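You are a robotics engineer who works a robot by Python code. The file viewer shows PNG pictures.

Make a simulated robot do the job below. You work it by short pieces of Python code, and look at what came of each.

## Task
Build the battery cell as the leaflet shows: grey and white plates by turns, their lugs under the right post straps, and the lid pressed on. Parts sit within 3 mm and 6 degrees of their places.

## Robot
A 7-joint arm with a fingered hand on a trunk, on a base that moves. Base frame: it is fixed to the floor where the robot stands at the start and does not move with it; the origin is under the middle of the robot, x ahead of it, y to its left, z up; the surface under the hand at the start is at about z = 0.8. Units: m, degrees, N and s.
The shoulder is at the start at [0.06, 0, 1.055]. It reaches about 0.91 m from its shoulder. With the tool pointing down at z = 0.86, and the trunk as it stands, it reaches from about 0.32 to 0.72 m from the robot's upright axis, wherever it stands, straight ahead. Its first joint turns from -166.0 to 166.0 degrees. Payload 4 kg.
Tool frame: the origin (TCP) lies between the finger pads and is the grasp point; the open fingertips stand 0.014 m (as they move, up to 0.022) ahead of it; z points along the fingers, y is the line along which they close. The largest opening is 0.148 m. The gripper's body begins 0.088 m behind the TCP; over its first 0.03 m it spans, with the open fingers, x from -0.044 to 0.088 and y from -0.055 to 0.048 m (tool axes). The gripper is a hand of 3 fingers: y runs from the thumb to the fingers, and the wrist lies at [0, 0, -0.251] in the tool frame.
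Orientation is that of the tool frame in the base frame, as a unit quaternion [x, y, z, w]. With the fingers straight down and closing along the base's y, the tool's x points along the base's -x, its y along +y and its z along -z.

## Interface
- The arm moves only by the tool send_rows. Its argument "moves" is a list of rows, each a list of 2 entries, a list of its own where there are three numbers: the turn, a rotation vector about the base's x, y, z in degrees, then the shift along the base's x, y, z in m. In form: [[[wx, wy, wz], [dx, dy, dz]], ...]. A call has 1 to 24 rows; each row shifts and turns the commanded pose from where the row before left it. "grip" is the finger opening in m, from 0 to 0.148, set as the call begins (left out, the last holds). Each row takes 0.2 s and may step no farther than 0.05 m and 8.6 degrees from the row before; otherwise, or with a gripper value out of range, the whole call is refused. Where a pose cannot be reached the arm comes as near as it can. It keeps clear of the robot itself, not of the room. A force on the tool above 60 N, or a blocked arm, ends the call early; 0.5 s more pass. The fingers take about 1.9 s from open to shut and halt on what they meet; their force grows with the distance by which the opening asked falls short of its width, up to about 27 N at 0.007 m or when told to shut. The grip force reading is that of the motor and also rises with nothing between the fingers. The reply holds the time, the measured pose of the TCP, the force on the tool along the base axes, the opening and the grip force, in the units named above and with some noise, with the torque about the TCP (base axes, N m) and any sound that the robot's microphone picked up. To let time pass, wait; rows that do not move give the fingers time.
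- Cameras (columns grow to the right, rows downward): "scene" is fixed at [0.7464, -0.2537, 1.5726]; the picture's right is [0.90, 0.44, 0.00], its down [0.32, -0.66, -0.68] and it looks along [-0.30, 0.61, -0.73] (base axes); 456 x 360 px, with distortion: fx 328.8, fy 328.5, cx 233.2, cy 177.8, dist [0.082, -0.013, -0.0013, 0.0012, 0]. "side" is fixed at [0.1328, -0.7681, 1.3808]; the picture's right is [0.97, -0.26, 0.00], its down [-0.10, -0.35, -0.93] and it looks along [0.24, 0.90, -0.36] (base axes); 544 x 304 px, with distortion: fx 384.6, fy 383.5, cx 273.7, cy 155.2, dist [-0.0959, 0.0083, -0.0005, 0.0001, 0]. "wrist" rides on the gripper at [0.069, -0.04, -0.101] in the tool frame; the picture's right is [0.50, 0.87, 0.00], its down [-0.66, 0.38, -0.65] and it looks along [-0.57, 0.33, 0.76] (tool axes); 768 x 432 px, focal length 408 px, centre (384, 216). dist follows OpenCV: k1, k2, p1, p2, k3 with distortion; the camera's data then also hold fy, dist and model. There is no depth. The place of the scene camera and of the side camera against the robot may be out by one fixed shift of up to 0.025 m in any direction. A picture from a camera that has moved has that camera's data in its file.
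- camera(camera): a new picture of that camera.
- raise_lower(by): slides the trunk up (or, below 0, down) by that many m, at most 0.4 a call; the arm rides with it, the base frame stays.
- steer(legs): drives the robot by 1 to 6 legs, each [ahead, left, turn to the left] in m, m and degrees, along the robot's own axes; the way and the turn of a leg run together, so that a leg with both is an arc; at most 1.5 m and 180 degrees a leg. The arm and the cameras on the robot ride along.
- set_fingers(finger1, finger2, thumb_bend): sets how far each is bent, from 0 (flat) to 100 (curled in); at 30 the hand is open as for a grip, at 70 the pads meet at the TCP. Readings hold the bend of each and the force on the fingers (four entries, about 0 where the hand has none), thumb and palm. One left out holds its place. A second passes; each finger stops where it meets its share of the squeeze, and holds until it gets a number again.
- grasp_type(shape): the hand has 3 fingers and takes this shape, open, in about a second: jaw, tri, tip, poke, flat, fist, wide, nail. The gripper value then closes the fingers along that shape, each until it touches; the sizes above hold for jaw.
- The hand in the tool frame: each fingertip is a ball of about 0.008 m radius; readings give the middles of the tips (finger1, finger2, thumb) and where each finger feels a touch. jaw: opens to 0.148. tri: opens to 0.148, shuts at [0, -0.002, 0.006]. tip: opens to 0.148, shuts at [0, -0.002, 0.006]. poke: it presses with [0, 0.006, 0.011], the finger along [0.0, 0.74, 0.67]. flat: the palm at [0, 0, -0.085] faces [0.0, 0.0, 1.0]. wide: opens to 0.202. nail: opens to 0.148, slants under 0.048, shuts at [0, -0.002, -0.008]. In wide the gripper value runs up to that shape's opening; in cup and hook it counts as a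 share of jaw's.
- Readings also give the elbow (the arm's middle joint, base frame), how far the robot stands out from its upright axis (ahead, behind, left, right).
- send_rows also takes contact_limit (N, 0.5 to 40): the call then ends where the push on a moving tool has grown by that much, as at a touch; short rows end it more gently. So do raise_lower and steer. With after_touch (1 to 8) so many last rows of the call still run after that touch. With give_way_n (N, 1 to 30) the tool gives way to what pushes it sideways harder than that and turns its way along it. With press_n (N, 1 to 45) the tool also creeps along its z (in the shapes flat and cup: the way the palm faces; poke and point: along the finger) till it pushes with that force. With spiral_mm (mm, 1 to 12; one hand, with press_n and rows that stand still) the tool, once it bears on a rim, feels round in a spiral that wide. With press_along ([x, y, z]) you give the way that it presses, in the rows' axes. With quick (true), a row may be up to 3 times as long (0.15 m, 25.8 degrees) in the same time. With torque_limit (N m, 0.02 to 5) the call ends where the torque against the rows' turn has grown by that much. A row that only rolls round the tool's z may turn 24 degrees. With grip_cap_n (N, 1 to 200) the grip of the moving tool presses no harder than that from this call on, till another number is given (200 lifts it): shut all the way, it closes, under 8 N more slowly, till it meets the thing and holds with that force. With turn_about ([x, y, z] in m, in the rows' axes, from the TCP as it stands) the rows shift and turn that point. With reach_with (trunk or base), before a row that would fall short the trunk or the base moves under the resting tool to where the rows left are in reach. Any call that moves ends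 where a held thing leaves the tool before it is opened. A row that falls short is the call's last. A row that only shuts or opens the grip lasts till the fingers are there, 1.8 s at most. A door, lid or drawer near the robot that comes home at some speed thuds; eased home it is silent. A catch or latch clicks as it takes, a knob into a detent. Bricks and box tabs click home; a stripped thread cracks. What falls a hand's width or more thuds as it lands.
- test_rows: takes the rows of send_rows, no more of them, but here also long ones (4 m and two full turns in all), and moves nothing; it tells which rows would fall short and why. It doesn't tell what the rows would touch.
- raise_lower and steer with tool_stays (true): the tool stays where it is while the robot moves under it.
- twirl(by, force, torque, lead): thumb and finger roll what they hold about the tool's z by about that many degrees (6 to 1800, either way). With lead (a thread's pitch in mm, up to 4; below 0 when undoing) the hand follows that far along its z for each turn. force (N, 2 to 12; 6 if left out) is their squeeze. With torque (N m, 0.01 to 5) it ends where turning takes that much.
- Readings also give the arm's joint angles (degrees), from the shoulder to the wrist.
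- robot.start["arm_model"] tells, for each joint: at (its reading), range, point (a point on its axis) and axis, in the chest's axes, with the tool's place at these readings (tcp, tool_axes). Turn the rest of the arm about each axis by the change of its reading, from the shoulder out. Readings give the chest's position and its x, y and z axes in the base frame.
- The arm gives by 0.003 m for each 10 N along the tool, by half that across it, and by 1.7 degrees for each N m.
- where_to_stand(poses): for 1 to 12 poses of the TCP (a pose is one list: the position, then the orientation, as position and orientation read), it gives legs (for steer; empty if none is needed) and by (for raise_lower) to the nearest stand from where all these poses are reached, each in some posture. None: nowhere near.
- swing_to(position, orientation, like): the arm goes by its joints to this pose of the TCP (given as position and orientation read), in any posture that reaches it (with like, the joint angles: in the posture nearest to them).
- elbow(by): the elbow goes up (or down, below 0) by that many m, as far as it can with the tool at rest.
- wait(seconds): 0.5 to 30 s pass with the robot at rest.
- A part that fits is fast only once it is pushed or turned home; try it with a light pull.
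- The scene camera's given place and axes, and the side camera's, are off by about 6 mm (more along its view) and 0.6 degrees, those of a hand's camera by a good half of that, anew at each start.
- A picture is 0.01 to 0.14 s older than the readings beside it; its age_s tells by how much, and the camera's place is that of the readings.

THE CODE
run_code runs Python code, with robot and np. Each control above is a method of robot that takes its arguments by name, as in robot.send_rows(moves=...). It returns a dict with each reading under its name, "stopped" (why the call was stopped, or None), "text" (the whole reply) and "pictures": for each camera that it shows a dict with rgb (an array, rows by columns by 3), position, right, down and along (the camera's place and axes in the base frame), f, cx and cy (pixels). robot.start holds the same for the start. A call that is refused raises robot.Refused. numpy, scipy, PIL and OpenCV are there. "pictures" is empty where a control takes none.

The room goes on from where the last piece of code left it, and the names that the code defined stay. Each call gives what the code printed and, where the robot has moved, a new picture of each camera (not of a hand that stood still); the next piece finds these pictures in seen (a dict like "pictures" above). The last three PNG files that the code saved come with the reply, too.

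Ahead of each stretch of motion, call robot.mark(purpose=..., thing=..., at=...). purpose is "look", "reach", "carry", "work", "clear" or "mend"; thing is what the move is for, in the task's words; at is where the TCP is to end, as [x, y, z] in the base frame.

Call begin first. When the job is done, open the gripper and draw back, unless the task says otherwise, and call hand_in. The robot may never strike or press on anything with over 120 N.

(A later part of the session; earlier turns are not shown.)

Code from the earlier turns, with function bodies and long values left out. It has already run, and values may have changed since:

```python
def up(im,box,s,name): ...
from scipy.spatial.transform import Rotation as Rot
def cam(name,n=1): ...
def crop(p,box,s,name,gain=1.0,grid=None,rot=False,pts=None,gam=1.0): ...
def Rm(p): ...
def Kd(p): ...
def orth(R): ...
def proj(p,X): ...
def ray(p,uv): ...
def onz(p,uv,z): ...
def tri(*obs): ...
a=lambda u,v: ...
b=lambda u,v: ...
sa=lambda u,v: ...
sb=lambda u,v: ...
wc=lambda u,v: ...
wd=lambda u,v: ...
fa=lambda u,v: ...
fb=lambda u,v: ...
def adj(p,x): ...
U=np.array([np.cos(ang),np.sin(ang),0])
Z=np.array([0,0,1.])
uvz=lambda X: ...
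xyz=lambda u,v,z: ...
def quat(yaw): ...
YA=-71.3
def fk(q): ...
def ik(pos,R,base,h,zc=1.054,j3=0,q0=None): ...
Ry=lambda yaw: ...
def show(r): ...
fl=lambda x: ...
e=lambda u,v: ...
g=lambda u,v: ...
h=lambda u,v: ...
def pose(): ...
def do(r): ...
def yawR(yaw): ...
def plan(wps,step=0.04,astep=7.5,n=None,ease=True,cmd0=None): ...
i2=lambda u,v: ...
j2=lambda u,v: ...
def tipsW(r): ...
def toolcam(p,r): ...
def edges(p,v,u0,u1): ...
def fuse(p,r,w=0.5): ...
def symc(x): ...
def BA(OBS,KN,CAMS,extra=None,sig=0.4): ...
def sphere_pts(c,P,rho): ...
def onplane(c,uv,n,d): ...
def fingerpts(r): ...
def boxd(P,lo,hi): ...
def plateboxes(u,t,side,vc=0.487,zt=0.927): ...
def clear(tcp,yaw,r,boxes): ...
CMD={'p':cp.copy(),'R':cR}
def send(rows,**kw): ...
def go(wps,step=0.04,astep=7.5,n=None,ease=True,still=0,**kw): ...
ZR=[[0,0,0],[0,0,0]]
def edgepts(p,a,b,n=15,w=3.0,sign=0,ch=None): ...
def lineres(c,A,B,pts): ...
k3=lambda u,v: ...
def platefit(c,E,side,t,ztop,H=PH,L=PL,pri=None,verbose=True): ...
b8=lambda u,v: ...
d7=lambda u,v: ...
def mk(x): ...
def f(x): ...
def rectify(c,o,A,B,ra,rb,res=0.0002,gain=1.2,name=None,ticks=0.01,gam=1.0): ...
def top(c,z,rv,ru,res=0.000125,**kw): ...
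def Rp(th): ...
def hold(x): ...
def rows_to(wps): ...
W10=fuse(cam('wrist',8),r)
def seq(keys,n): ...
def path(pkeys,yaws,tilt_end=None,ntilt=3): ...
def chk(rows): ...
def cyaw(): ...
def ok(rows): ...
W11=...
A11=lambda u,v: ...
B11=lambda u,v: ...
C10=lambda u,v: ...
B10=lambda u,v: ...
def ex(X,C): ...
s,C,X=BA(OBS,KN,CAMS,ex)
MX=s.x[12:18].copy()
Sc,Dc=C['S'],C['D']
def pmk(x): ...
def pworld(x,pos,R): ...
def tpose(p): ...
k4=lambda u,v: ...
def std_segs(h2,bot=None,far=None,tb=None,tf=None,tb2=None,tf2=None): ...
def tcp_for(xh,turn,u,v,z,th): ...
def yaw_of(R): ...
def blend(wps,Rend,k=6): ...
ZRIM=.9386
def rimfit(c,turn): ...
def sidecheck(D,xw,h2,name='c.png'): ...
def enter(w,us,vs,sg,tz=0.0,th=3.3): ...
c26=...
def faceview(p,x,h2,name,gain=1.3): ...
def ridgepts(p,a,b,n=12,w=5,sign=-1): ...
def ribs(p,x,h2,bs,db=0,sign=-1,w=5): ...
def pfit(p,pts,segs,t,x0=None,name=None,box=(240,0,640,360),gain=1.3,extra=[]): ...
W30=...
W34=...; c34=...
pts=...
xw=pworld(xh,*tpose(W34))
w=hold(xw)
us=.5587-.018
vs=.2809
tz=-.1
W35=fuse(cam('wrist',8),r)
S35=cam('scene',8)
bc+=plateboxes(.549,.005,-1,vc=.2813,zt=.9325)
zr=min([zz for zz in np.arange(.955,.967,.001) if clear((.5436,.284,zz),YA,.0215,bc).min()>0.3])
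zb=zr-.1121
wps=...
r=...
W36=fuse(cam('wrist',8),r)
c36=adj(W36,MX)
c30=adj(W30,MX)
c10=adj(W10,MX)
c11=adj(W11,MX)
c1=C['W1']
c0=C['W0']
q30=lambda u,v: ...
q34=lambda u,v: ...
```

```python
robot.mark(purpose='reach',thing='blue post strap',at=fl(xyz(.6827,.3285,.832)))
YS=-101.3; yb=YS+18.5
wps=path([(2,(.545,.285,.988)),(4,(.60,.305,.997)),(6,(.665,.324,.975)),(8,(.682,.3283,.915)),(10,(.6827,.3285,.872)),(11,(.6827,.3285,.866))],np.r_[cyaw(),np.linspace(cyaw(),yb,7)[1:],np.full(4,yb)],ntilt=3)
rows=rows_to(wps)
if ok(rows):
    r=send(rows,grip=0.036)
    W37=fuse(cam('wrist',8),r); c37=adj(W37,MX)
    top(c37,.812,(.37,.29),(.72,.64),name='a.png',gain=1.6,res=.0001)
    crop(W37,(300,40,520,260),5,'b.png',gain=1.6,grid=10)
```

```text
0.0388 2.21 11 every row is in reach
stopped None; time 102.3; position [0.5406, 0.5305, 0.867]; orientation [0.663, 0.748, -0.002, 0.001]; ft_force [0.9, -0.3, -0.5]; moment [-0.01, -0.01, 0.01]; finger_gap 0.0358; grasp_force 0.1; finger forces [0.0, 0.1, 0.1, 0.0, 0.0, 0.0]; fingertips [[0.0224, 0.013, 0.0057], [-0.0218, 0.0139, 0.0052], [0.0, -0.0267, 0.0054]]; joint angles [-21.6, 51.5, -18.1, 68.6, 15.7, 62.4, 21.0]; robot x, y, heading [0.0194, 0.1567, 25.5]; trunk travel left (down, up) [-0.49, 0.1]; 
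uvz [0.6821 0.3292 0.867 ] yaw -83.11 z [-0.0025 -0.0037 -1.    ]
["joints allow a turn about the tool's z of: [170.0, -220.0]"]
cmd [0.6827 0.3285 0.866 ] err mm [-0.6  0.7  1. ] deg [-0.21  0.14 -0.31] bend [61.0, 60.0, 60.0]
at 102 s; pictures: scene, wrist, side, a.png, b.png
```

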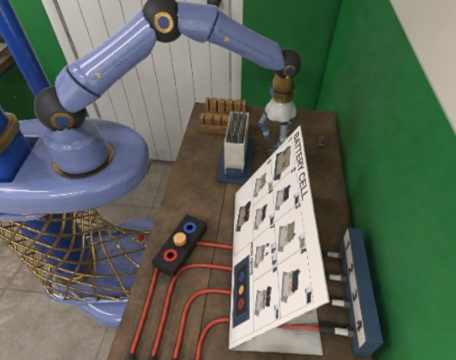

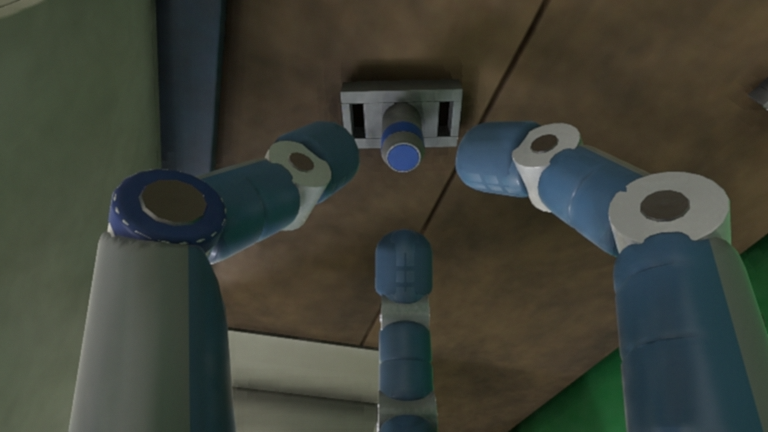

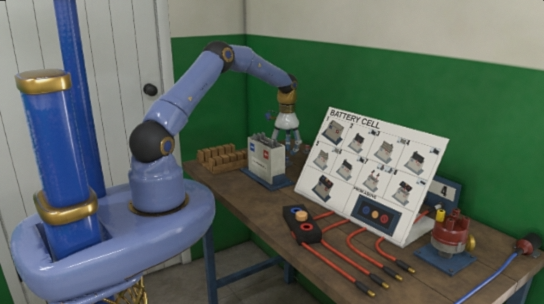

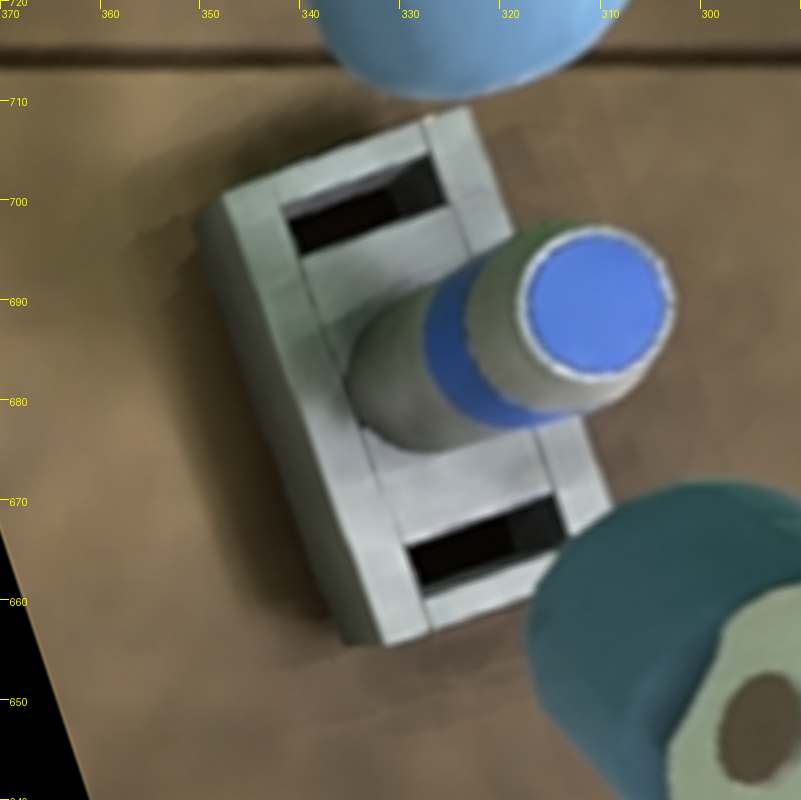

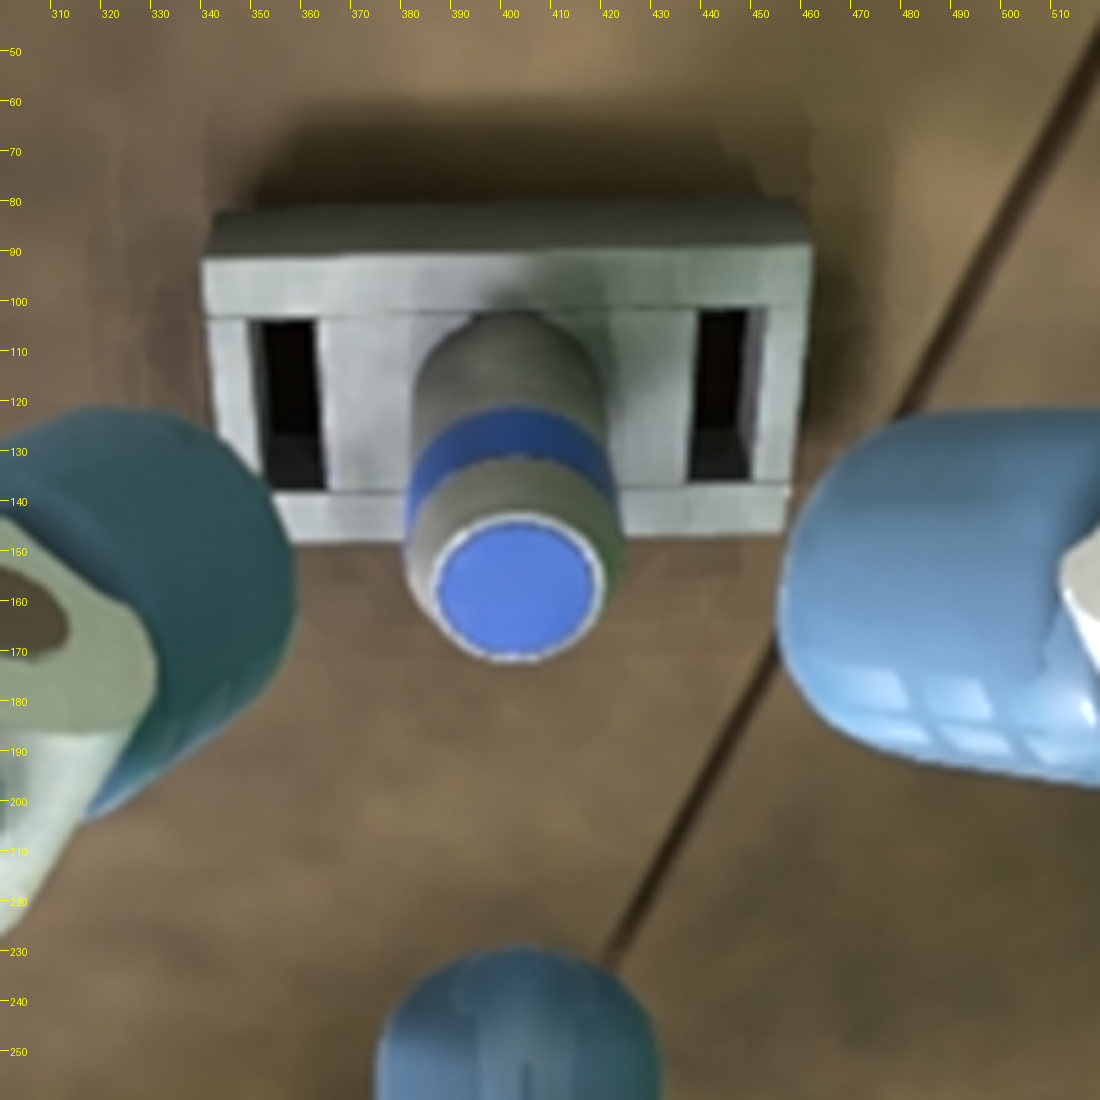

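```python
q37=lambda u,v:(300+u/5,40+v/5)
cor=np.array([uvz(onz(c37,q37(*q),.812)) for q in ((202,260),(813,244),(784,532))]); ctr=(cor[0]+cor[2])/2; print(cor,ctr,uvz(onz(c37,q37(517,588),.840)))
pt,Rt_=tpose(W37); print(uvz(pt))
tgt=CMD['p']+xyz(ctr[0],ctr[1],0)-pt*[1,1,0]; tgt[2]=.8318; print(uvz(tgt))
R_=yawR(YS+19.7+.3)
r=send(rows_to([(tgt+[0,0,.022],R_),(tgt+[0,0,.012],R_),(tgt+[0,0,.004],R_),(tgt,R_)]),contact_limit=3)
if not r['stopped']:
    r=send([ZR,ZR],grip=0.0,grip_cap_n=20)
W38=fuse(cam('wrist',8),r); c38=adj(W38,MX)
crop(W38,(290,60,530,290),5,'b.png',gain=1.6,grid=10)
```

```text
[[0.6554 0.3315 0.812 ]
 [0.7006 0.348  0.812 ]
 [0.7095 0.3234 0.812 ]] [0.6825 0.3274 0.812 ] [0.6825 0.3275 0.84  ]
[0.6827 0.329  0.8666]
[0.6825 0.3269 0.8318]
stopped None; time 104.1; position [0.5407, 0.5284, 0.8317]; orientation [0.653, 0.757, -0.003, 0.001]; ft_force [0.0, 0.5, 1.2]; moment [-0.01, 0.03, 0.01]; finger_gap 0.0358; grasp_force 0.2; finger forces [0.1, 0.1, 0.0, 0.0, 0.1, 0.0]; fingertips [[0.0224, 0.013, 0.0057], [-0.0218, 0.0139, 0.0052], [0.0, -0.0267, 0.0054]]; joint angles [-21.0, 54.2, -17.0, 69.7, 16.0, 58.6, 19.2]; robot x, y, heading [0.0194, 0.1567, 25.5]; trunk travel left (down, up) [-0.49, 0.1]; 
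uvz [0.6816 0.3272 0.8317] yaw -81.56 z [-0.0042 -0.0048 -1.    ]
["joints allow a turn about the tool's z of: [170.0, -220.0]"]
cmd [0.6825 0.3269 0.8318] err mm [-1.   0.2 -0.1] deg [-0.27  0.24 -0.26] bend [61.0, 60.0, 60.0]
stopped None; time 105.8; position [0.5408, 0.5284, 0.8316]; orientation [0.653, 0.757, -0.003, 0.001]; ft_force [0.3, -0.5, -0.5]; moment [-0.01, 0.0, 0.01]; finger_gap 0.0109; grasp_force 14.1; finger forces [12.5, 12.7, 0.1, 0.1, 13.1, 0.1]; fingertips [[0.0135, 0.0085, 0.0043], [-0.0102, 0.0066, 0.0062], [0.0, -0.0122, 0.0048]]; joint angles [-21.0, 54.2, -17.0, 69.8, 16.0, 58.5, 19.2]; robot x, y, heading [0.0194, 0.1567, 25.5]; trunk travel left (down, up) [-0.49, 0.1]; 
uvz [0.6817 0.3271 0.8316] yaw -81.56 z [-0.0042 -0.0048 -1.    ]
['mean force: [-0.06, 0.05, 0.05]', 'touch: [[0.0078, 0.0053, 0.0044], [-0.0064, 0.0057, 0.0065], [0.0, -0.0065, 0.0048]]', "joints allow a turn about the tool's z of: [170.0, -220.0]"]
cmd [0.6825 0.3269 0.8318] err mm [-0.9  0.2 -0.2] deg [-0.27  0.24 -0.26] bend [67.0, 68.0, 67.0]
at 106 s; pictures: scene, wrist, side, b.png
```

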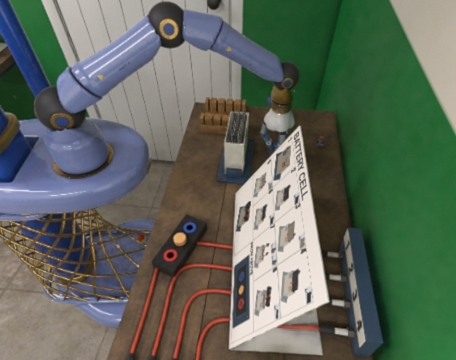

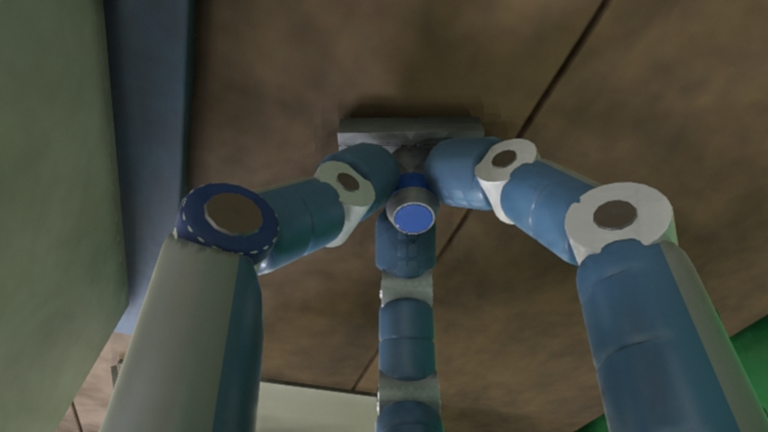

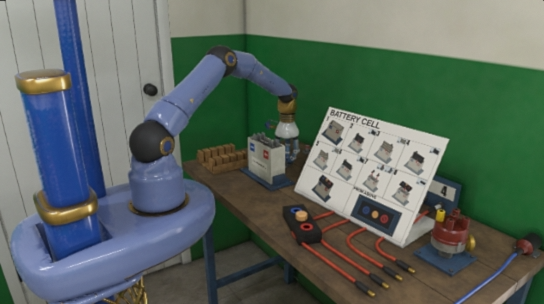

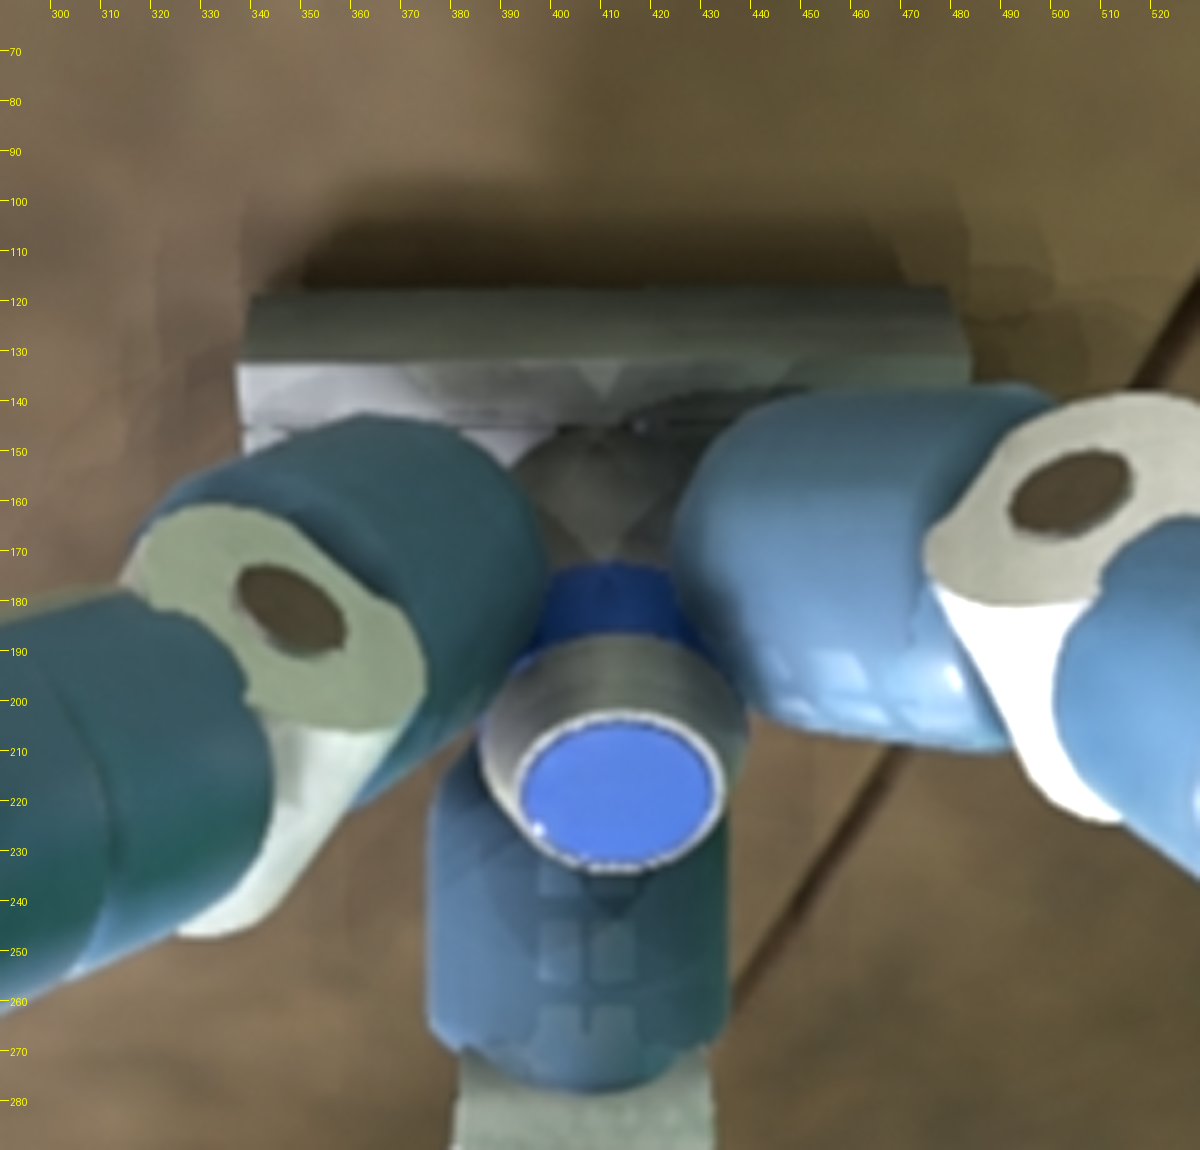

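```python
robot.mark(purpose='carry',thing='blue post strap',at=fl(xyz(.5583,.326,.980)))
y0=cyaw(); yaws=np.r_[y0,y0,np.linspace(y0,YS+.3,9)[1:],np.full(3,YS+.3)]
wps=path([(1,(.6825,.327,.838)),(3,(.682,.327,.895)),(5,(.675,.327,.97)),(7,(.635,.327,1.012)),(10,(.568,.326,1.012)),(13,(.558,.3255,.9975))],yaws)
rows=rows_to(wps)
if ok(rows):
    r=send(rows)
    W39=fuse(cam('wrist',8),r); c39=adj(W39,MX); D39=cam('side',8); S39=cam('scene',8)
    crop(W39,(290,20,530,290),5,'b.png',gain=1.5,grid=10)
    crop(D39,(240,105,300,160),16,'c.png',gain=1.3,grid=10)
```

```text
0.0389 2.46 13 every row is in reach
stopped None; time 108.9; position [0.4248, 0.4877, 0.9976]; orientation [0.772, 0.636, -0.001, -0.002]; ft_force [-1.1, 0.3, -1.4]; moment [0.01, 0.02, 0.01]; finger_gap 0.0112; grasp_force 20.0; finger forces [17.9, 17.5, 0.0, 0.0, 18.3, 0.0]; fingertips [[0.0115, 0.0064, 0.0051], [-0.0111, 0.0066, 0.0066], [0.0, -0.0122, 0.0048]]; joint angles [-35.2, 23.0, -25.1, 94.1, 10.8, 65.3, 43.8]; robot x, y, heading [0.0194, 0.1567, 25.5]; trunk travel left (down, up) [-0.49, 0.1]; 
uvz [0.5587 0.3258 0.9976] yaw -101.03 z [-0.0033  0.003  -1.    ]
['touch: [[0.0081, 0.0046, 0.0049], [-0.0062, 0.0048, 0.0059], [-0.0002, -0.0073, 0.0048]]', "joints allow a turn about the tool's z of: [170.0, -230.0]"]
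cmd [0.558  0.3255 0.9975] err mm [0.7 0.3 0.1] deg [ 0.17  0.19 -0.03] bend [67.0, 68.0, 67.0]
at 109 s; pictures: scene, wrist, side, b.png, c.png
```

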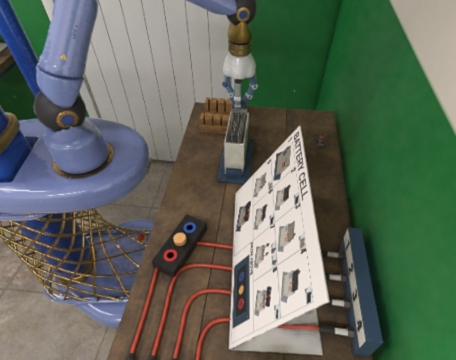

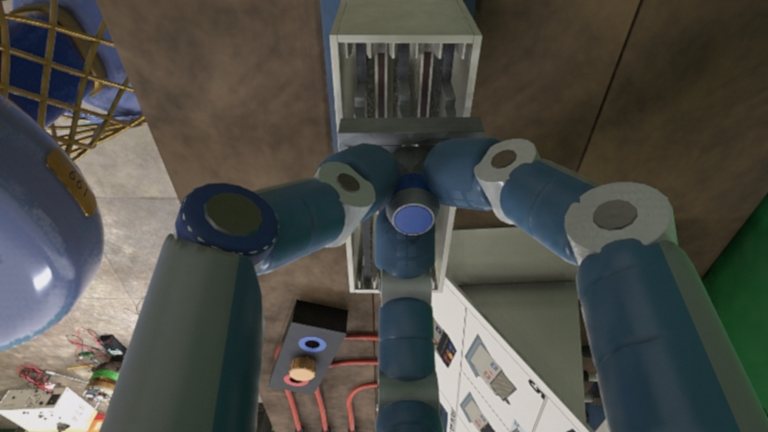

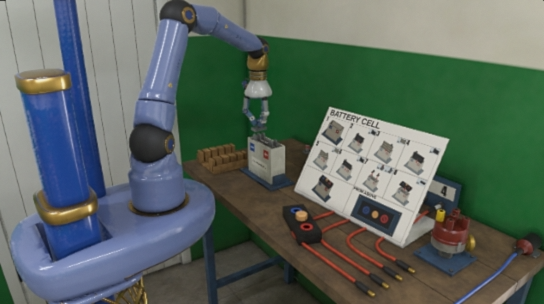

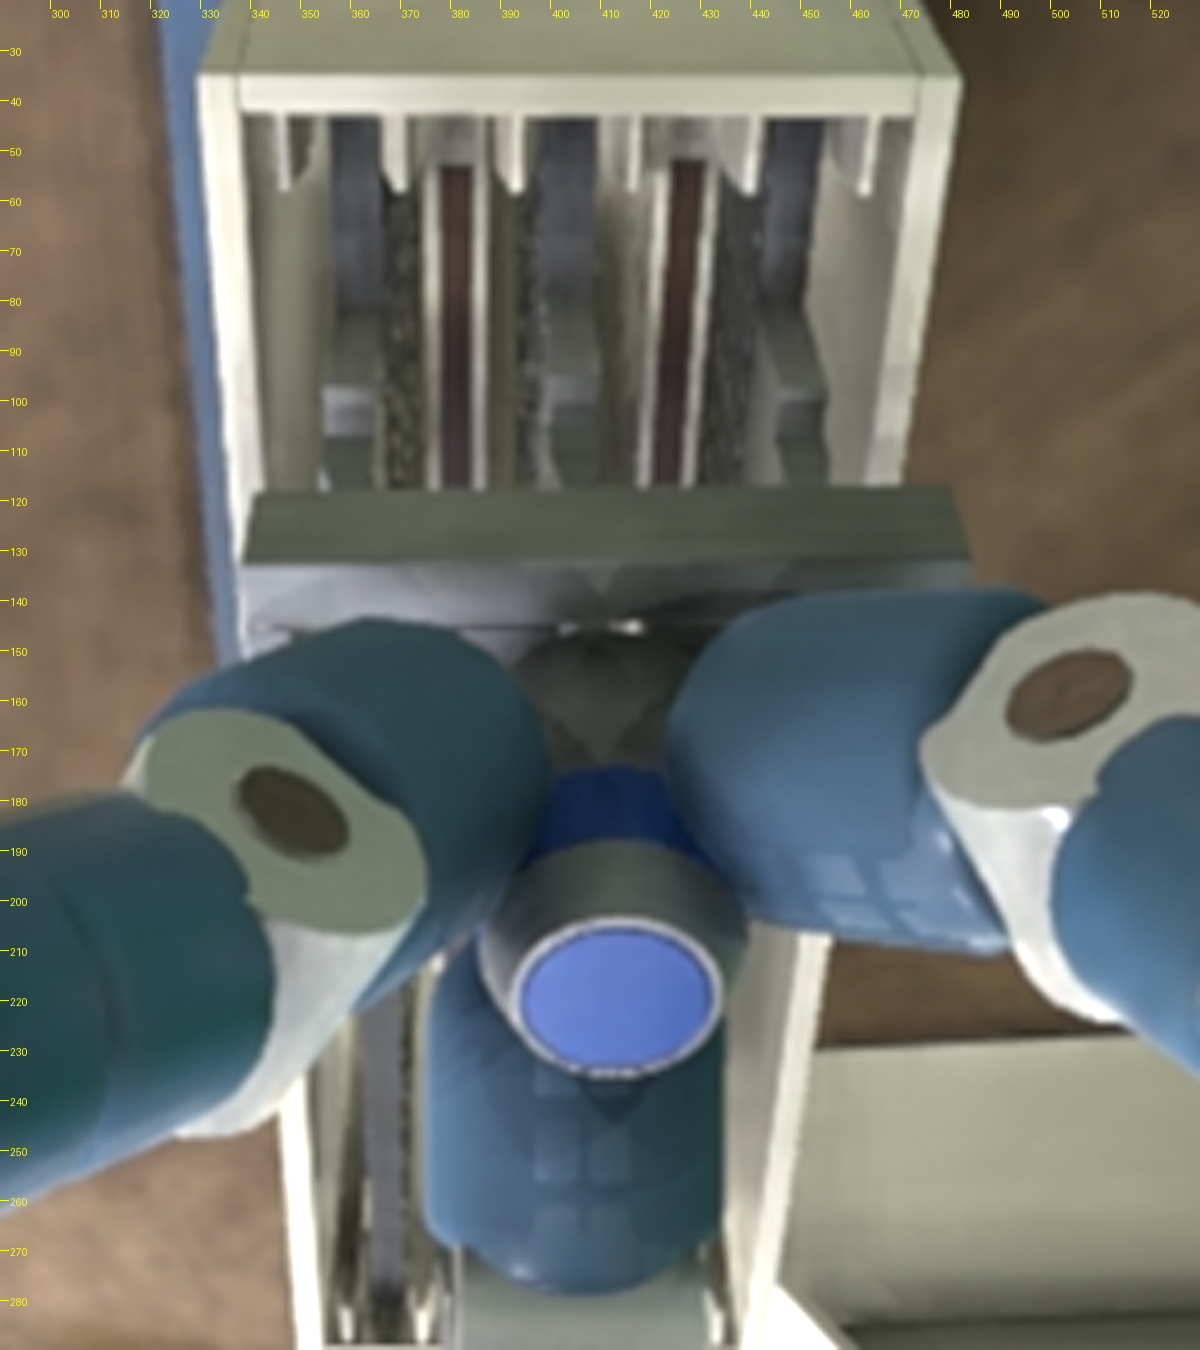

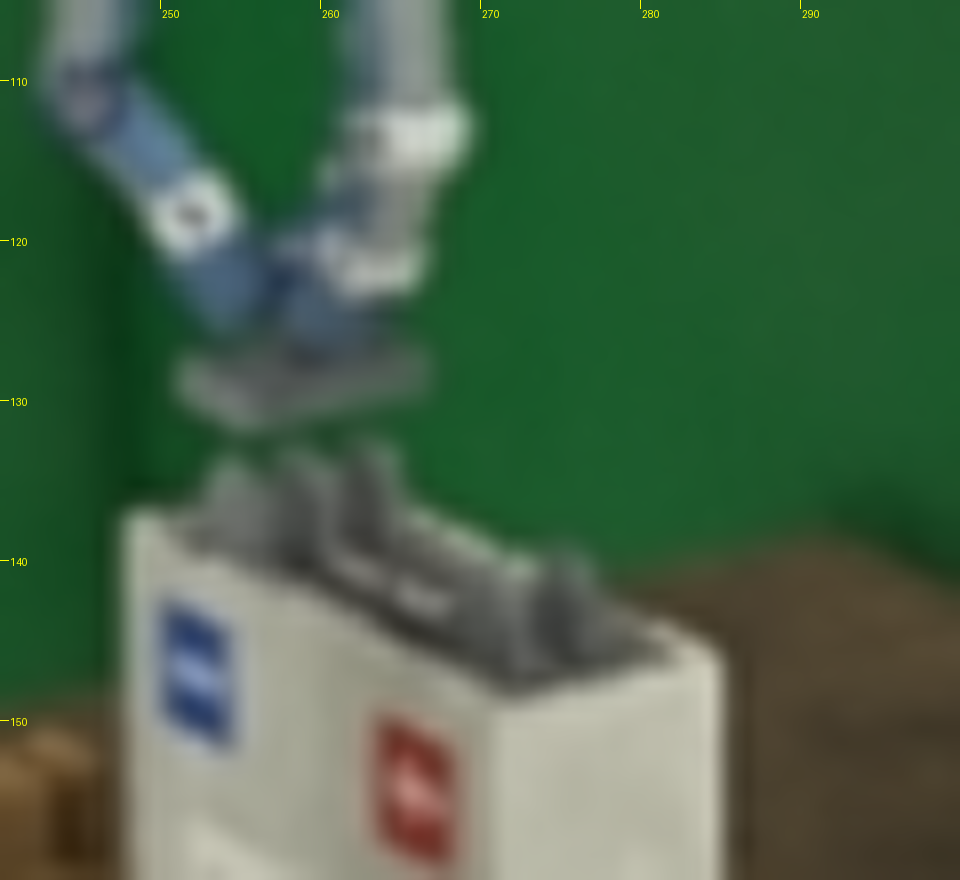

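```python
q39=lambda u,v:(290+u/5,20+v/5); q38=lambda u,v:(290+u/5,60+v/5)
print('on table',[uvz(onz(c38,q38(*q),z)) for q,z in (((236,364),.812),((973,354),.812),((250,296),.800),((946,287),.800),((620,791),.840))],uvz(tpose(W38)[0]))
pt,Rt_=tpose(W39); dz=pt[2]-tpose(W38)[0][2]; print(uvz(pt),dz)
G=np.array([uvz(onz(c39,q39(*q),z+dz)) for q,z in (((241,565),.812),((974,560),.812),((254,492),.800),((950,485),.800),((617,997),.840))]); print(G)
print('rim',[uvz(onz(c39,q39(*q),ZRIM)) for q in ((198,74),(963,74))])
for zs in (.9485,):
    print('shoulders',np.array([uvz(onz(c39,q39(*q),zs)) for q in ((322,387),(375,387),(548,378),(598,378),(778,400),(828,400))]))
print('bases',np.array([uvz(onz(c39,q39(*q),.9322)) for q in ((335,305),(383,305),(541,300),(592,300),(757,310),(805,310))]))
```

```text
on table [array([0.6564, 0.3313, 0.812 ]), array([0.7012, 0.3485, 0.812 ]), array([0.6566, 0.3299, 0.8   ]), array([0.7022, 0.3473, 0.8   ]), array([0.6835, 0.3279, 0.84  ])] [0.6823 0.3272 0.8315]
[0.5588 0.3257 0.9984] 0.16682366722745623
[[0.5361 0.3382 0.9788]
 [0.584  0.339  0.9788]
 [0.5359 0.3372 0.9668]
 [0.5846 0.3382 0.9668]
 [0.5601 0.3254 1.0068]]
rim [array([0.5305, 0.3567, 0.9386]), array([0.5874, 0.3572, 0.9386])]
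shoulders [[0.5395 0.3367 0.9485]
 [0.5436 0.3367 0.9485]
 [0.5569 0.3376 0.9485]
 [0.5608 0.3376 0.9485]
 [0.5748 0.3359 0.9485]
 [0.5787 0.336  0.9485]]
bases [[0.5396 0.3365 0.9322]
 [0.5436 0.3365 0.9322]
 [0.5567 0.337  0.9322]
 [0.561  0.3371 0.9322]
 [0.5748 0.3363 0.9322]
 [0.5788 0.3364 0.9322]]
at 109 s; pictures: none, as the robot has not moved
```

```python
p0=CMD['p']+xyz(-.001,.0002,0); R_=Rot.from_euler('z',-.5,degrees=True)*CMD['R']
r=send(rows_to([(p0-[0,0,d],R_) for d in (.004,.008,.011,.014,.017,.0195,.022,.024)]),contact_limit=5)
W40=fuse(cam('wrist',8),r); c40=adj(W40,MX); D40=cam('side',8)
crop(W40,(290,20,530,290),5,'b.png',gain=1.5,grid=10)
crop(D40,(240,105,300,160),16,'c.png',gain=1.3,grid=10)
```

```text
stopped stopped in row 8: the force on the tool changed by as much as was asked; the commanded pose now lies on the row's line, as far along as the tool got; time 111.2; position [0.4222, 0.4881, 0.9781]; orientation [0.775, 0.632, -0.002, -0.003]; ft_force [0.2, -0.4, -1.3]; moment [-0.04, 0.03, -0.04]; finger_gap 0.0113; grasp_force 20.2; finger forces [18.6, 18.5, 0.0, 0.1, 19.0, 0.0]; fingertips [[0.0115, 0.0064, 0.0051], [-0.0102, 0.0062, 0.0054], [0.0, -0.0122, 0.0048]]; joint angles [-35.1, 24.2, -24.6, 96.2, 11.4, 62.1, 43.9]; robot x, y, heading [0.0194, 0.1567, 25.5]; trunk travel left (down, up) [-0.491, 0.099]; 
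uvz [0.5564 0.327  0.9781] yaw -101.61 z [-0.0058  0.0042 -1.    ]
['touch: [[0.0087, 0.0051, 0.005], [-0.0059, 0.0035, 0.0065], [0.0006, -0.0066, 0.0048]]', "joints allow a turn about the tool's z of: [170.0, -270.0]", "stopped in row 8: the force on the tool changed by as much as was asked; the commanded pose now lies on the row's line, as far along as the tool got"]
cmd [0.5564 0.327  0.9781] err mm [0. 0. 0.] deg [0. 0. 0.] bend [67.0, 68.0, 67.0]
at 111 s; pictures: scene, wrist, side, b.png, c.png
```

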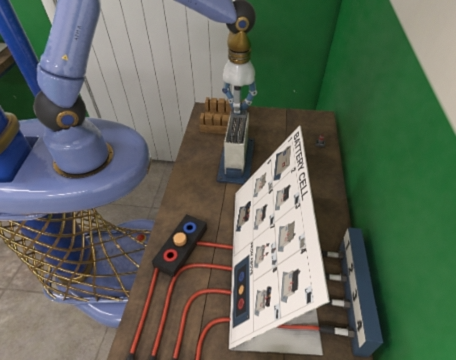

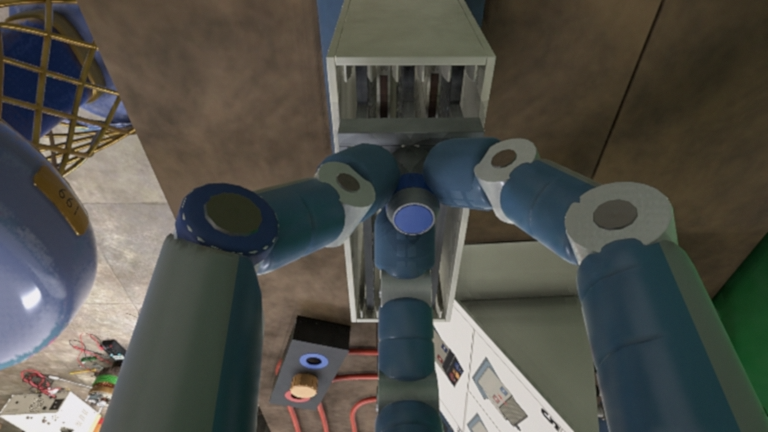

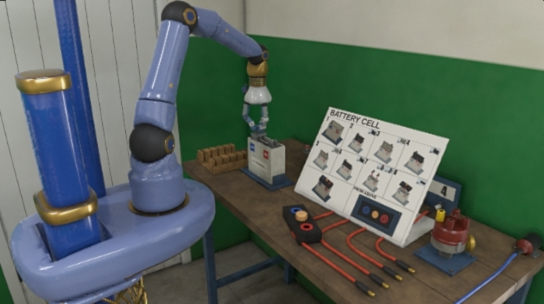

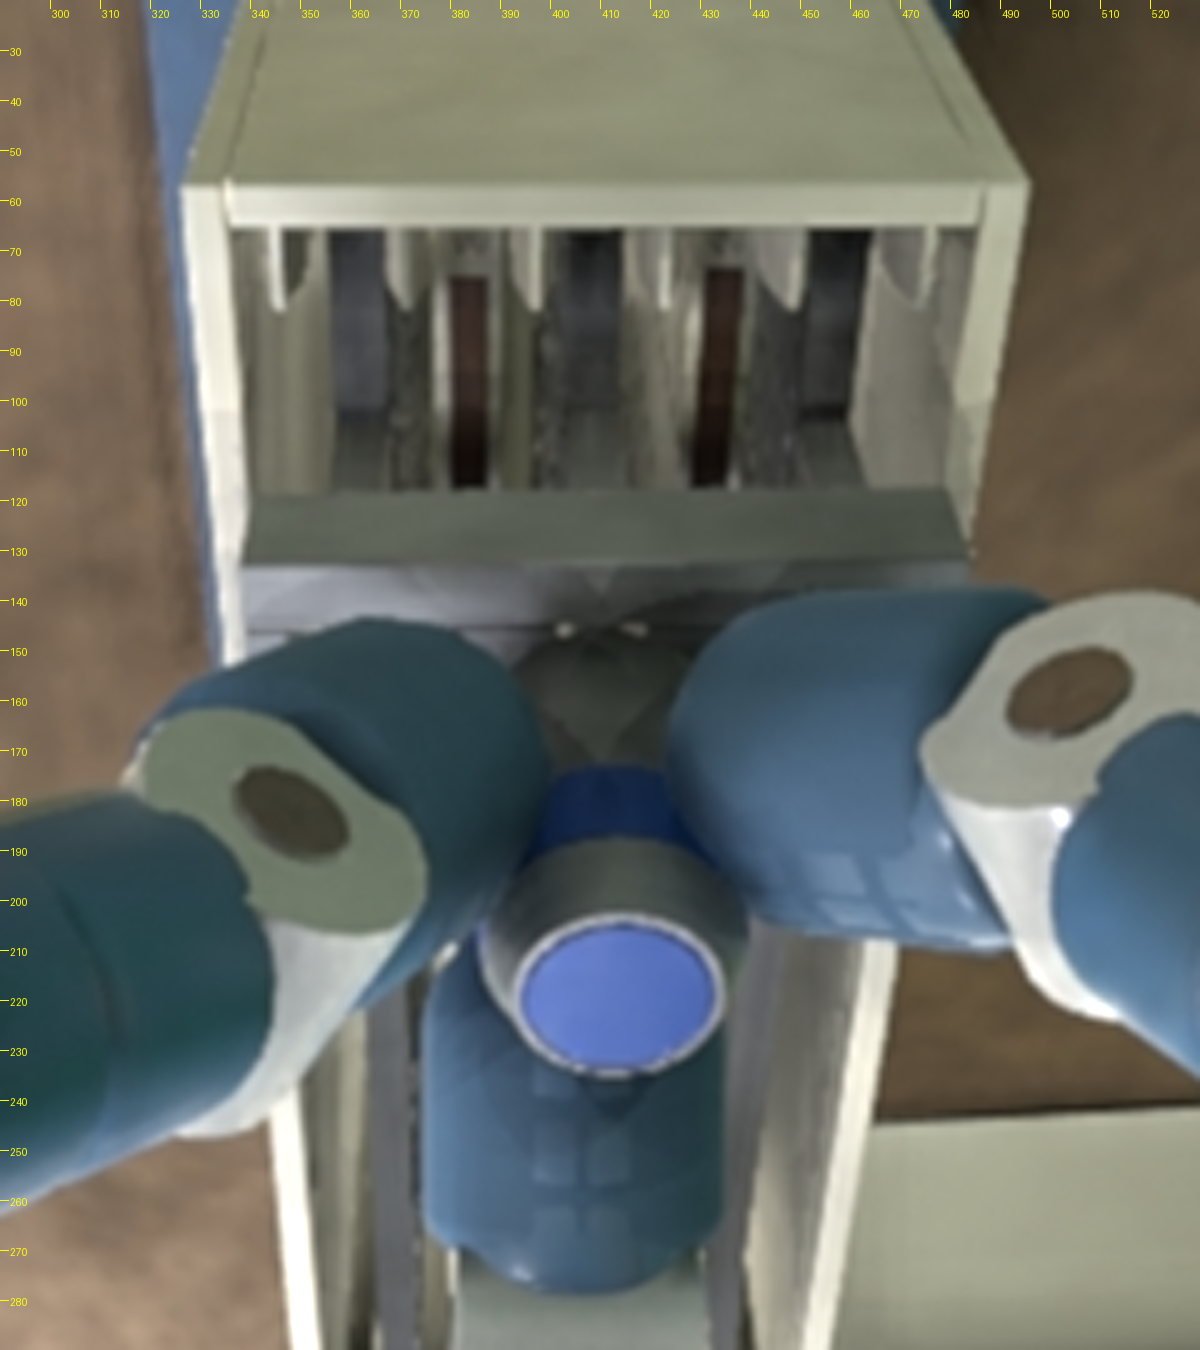

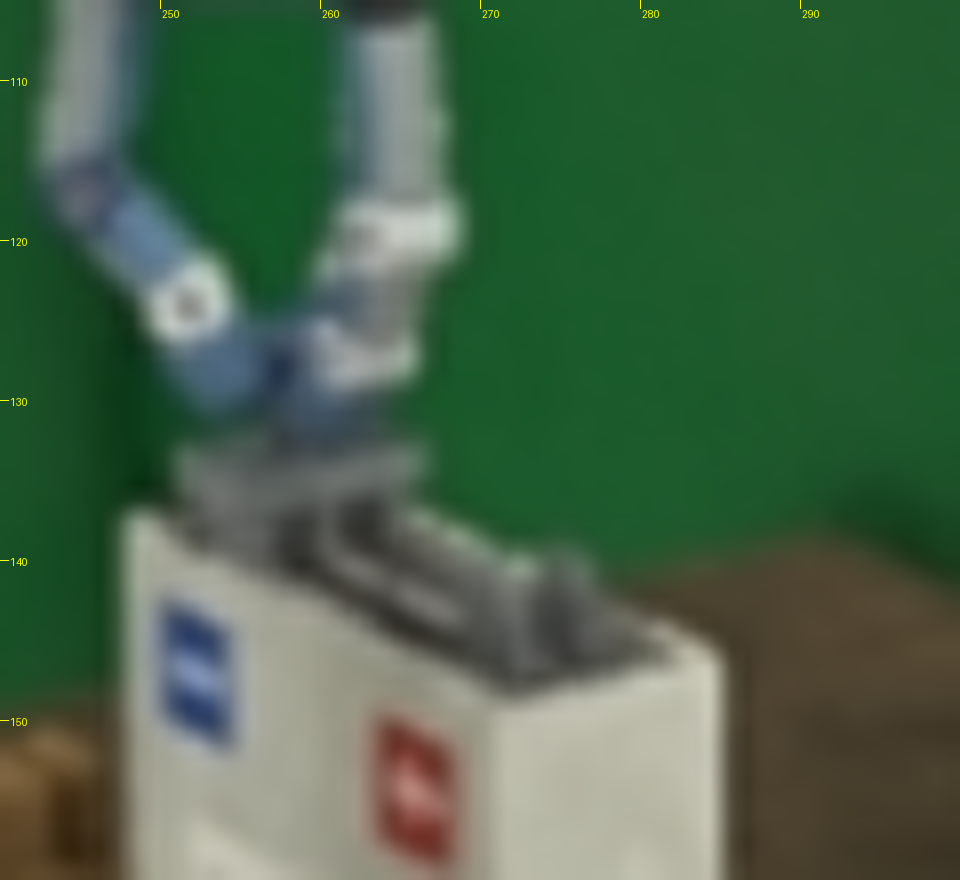

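```python
robot.mark(purpose='clear',thing='blue post strap',at=fl(CMD['p']+[0,0,.04]))
r=send([ZR,ZR,[[0,0,0],[0,0,.012]],[[0,0,0],[0,0,.022]]],grip=0.036)
W41=fuse(cam('wrist',8),r); c41=adj(W41,MX)
crop(W41,(290,0,530,310),4,'b.png',gain=1.5,grid=10)
top(c41,.9585,(.37,.19),(.60,.515),name='a.png',gain=1.4)
for (bu,bv,hd) in ((.069,.142,25.5),(.08,.30,25.5),(.08,.34,22),(.085,.37,19)):
    B=xyz(bu,bv,0); print(bu,bv,hd)
    for tl in (0,6,10,15,20):
        sh=B+Rot.from_euler('z',hd,degrees=True).apply([.06,0,0]); d=xyz(.8337,.39,0)-sh; d/=np.linalg.norm(d)
        Rr=Rot.from_rotvec(np.radians(tl)*np.cross(d,Z))*yawR(YS-8.7)
        print('  ',tl,uvz(Rr.as_matrix()[:,2]).round(2),ik(xyz(.8337,.39,.832),Rr.as_matrix(),B,hd))
```

```text
stopped None; time 114.2; position [0.4234, 0.4879, 1.0114]; orientation [0.775, 0.632, -0.002, -0.003]; ft_force [0.6, 0.8, -0.8]; moment [0.01, -0.03, -0.02]; finger_gap 0.036; grasp_force 0.1; finger forces [0.1, 0.0, 0.1, 0.0, 0.1, 0.0]; fingertips [[0.0217, 0.0133, 0.0053], [-0.0216, 0.0131, 0.0062], [-0.0005, -0.0259, 0.0057]]; joint angles [-35.1, 22.4, -24.9, 92.7, 10.3, 67.2, 44.7]; robot x, y, heading [0.0194, 0.1567, 25.5]; trunk travel left (down, up) [-0.491, 0.099]; 
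uvz [0.5575 0.3264 1.0114] yaw -101.61 z [-0.0058  0.0042 -1.    ]
["joints allow a turn about the tool's z of: [170.0, -230.0]"]
cmd [0.5564 0.327  1.0121] err mm [ 1.1 -0.6 -0.7] deg [0. 0. 0.] bend [60.0, 61.0, 61.0]
0.069 0.142 25.5
   0 [ 0.  0. -1.] (array([-12.,  82.,  -0.,  13.,   0.,  78.,  58.]), np.float64(61.6))
   6 [ 0.1   0.03 -0.99] (array([-12.,  82.,  -0.,  13.,   0.,  74.,  58.]), np.float64(41.9))
   10 [ 0.16  0.06 -0.98] (array([-12.,  82.,  -0.,  13.,   0.,  72.,  58.]), np.float64(28.9))
   15 [ 0.24  0.08 -0.97] (array([-12.,  82.,   0.,  13.,  -0.,  68.,  58.]), np.float64(12.7))
   20 [ 0.32  0.11 -0.94] (array([-12.,  76.,  -0.,  26.,  -0.,  58.,  58.]), np.float64(0.0))
0.08 0.3 25.5
   0 [ 0.  0. -1.] (array([-0., 81., -0., 13.,  0., 82., 46.]), np.float64(26.9))
   6 [ 0.1   0.01 -0.99] (array([-0., 82., -0., 13.,  0., 79., 46.]), np.float64(7.1))
   10 [ 0.17  0.02 -0.98] (array([-0., 73.,  0., 30., -0., 67., 46.]), np.float64(0.0))
   15 [ 0.26  0.03 -0.97] (array([-0., 65.,  0., 47., -0., 53., 46.]), np.float64(0.0))
   20 [ 0.34  0.04 -0.94] (array([-0., 61.,  0., 58., -0., 42., 46.]), np.float64(0.0))
0.08 0.34 22
   0 [ 0.  0. -1.] (array([-1., 81., -0., 13.,  0., 83., 43.]), np.float64(24.1))
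   6 [ 0.1   0.01 -0.99] (array([-1., 81., -0., 13.,  0., 79., 43.]), np.float64(4.3))
   10 [ 0.17  0.01 -0.98] (array([-1., 71., -0., 34., -0., 65., 43.]), np.float64(0.0))
   15 [ 0.26  0.02 -0.97] (array([-1., 64.,  0., 49., -0., 52., 43.]), np.float64(0.0))
   20 [ 0.34  0.02 -0.94] (array([-1., 60.,  0., 59., -0., 41., 43.]), np.float64(0.0))
0.085 0.37 19
   0 [ 0.  0. -1.] (array([-1., 81., -0., 13., -0., 83., 40.]), np.float64(19.3))
   6 [ 0.1   0.   -0.99] (array([-1., 79.,  0., 18., -0., 77., 40.]), np.float64(0.0))
   10 [ 0.17  0.   -0.98] (array([-1., 68., -0., 39., -0., 62., 40.]), np.float64(0.0))
   15 [ 0.26  0.01 -0.97] (array([-1., 63., -0., 52., -0., 50., 40.]), np.float64(0.0))
   20 [ 0.34  0.01 -0.94] (array([-1., 58., -0., 62., -0., 40., 40.]), np.float64(0.0))
at 114 s; pictures: scene, wrist, side, b.png, a.png
```

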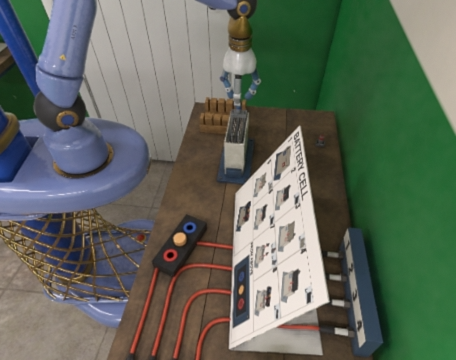

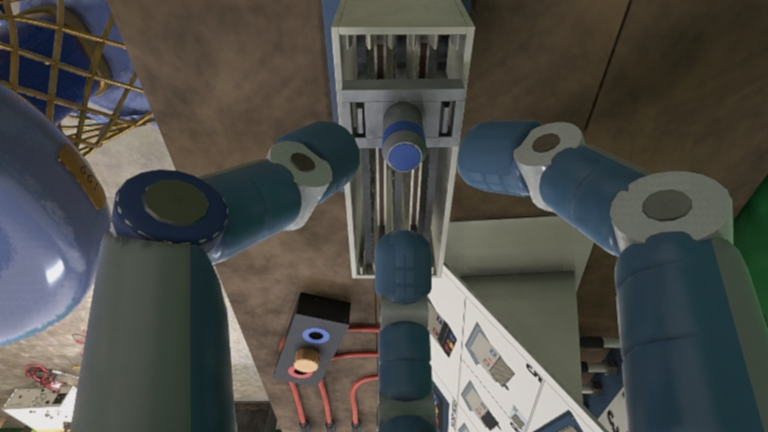

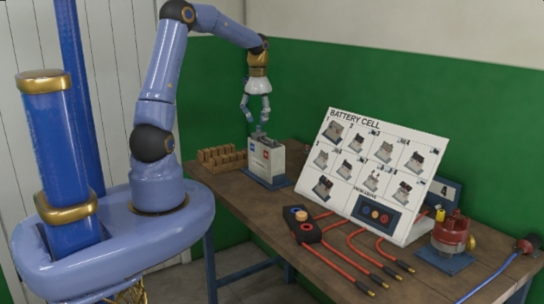

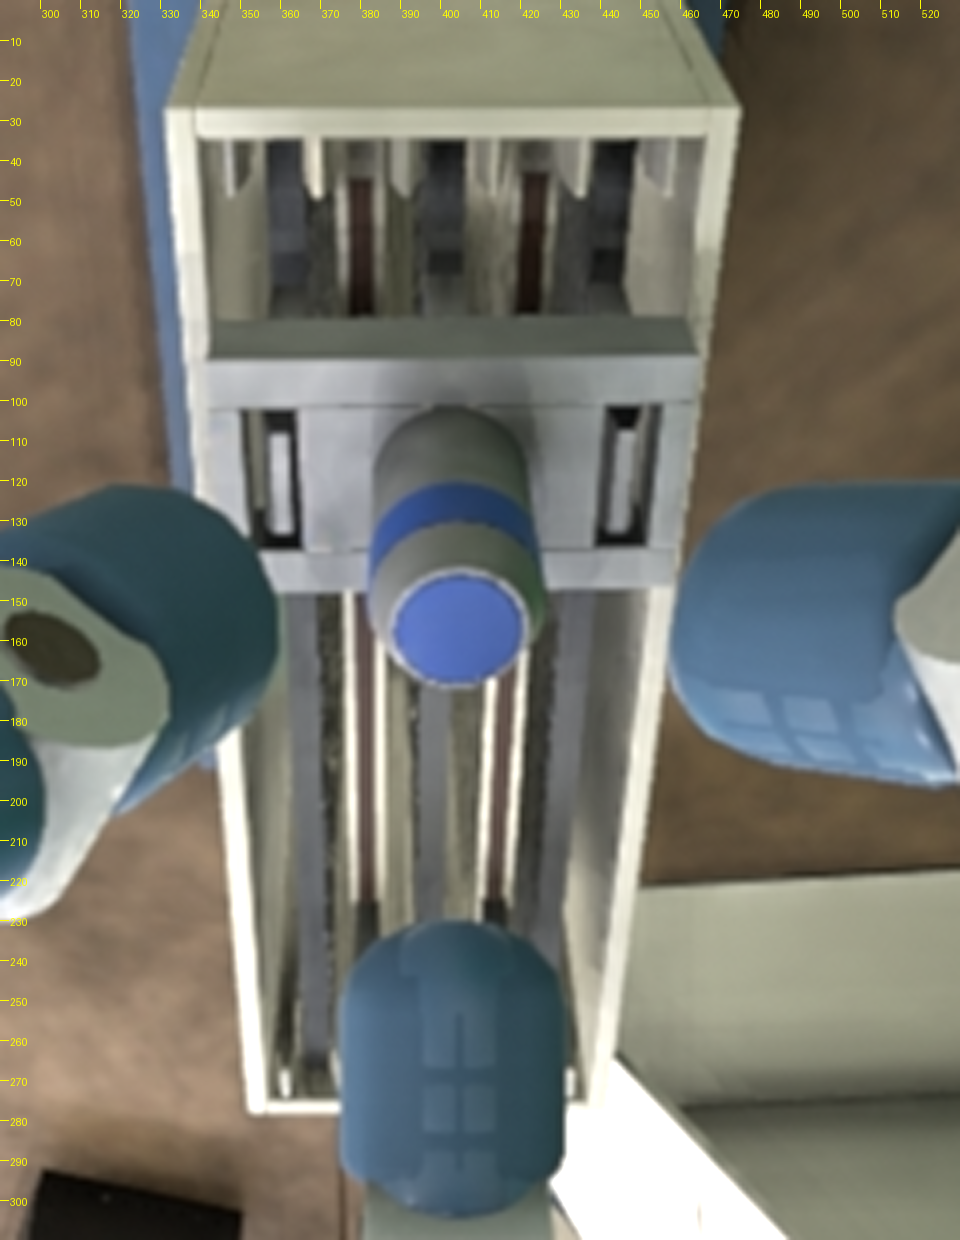

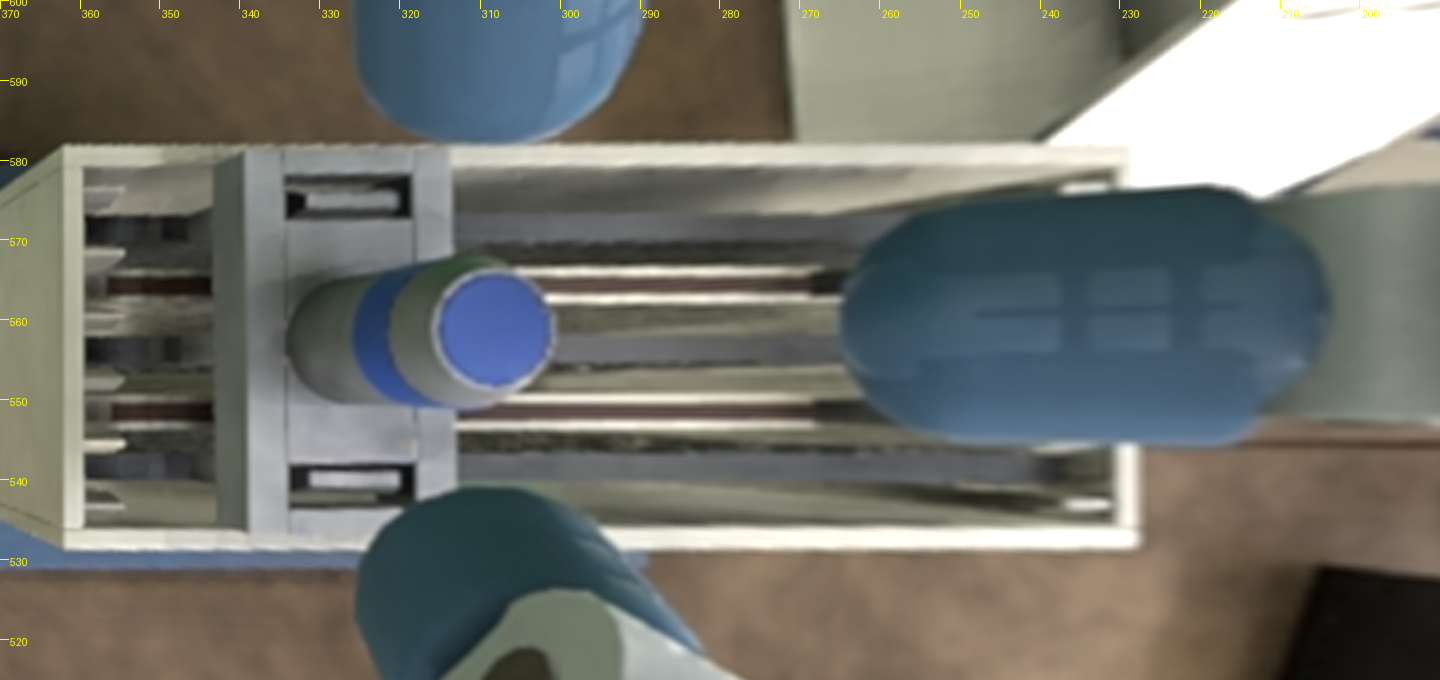

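```python
S42=cam('scene',8); D42=cam('side',8); W42=cam('wrist',8)
crop(S42,(0,0,456,360),3,'s42.png',gain=1.2,grid=20)
crop(D42,(0,0,544,304),2,'d42.png',gain=1.2,grid=20)
crop(W42,(0,0,768,432),1.5,'w42.png',gain=1.2,grid=50)
```

```text
at 114 s; pictures: s42.png, d42.png, w42.png
```

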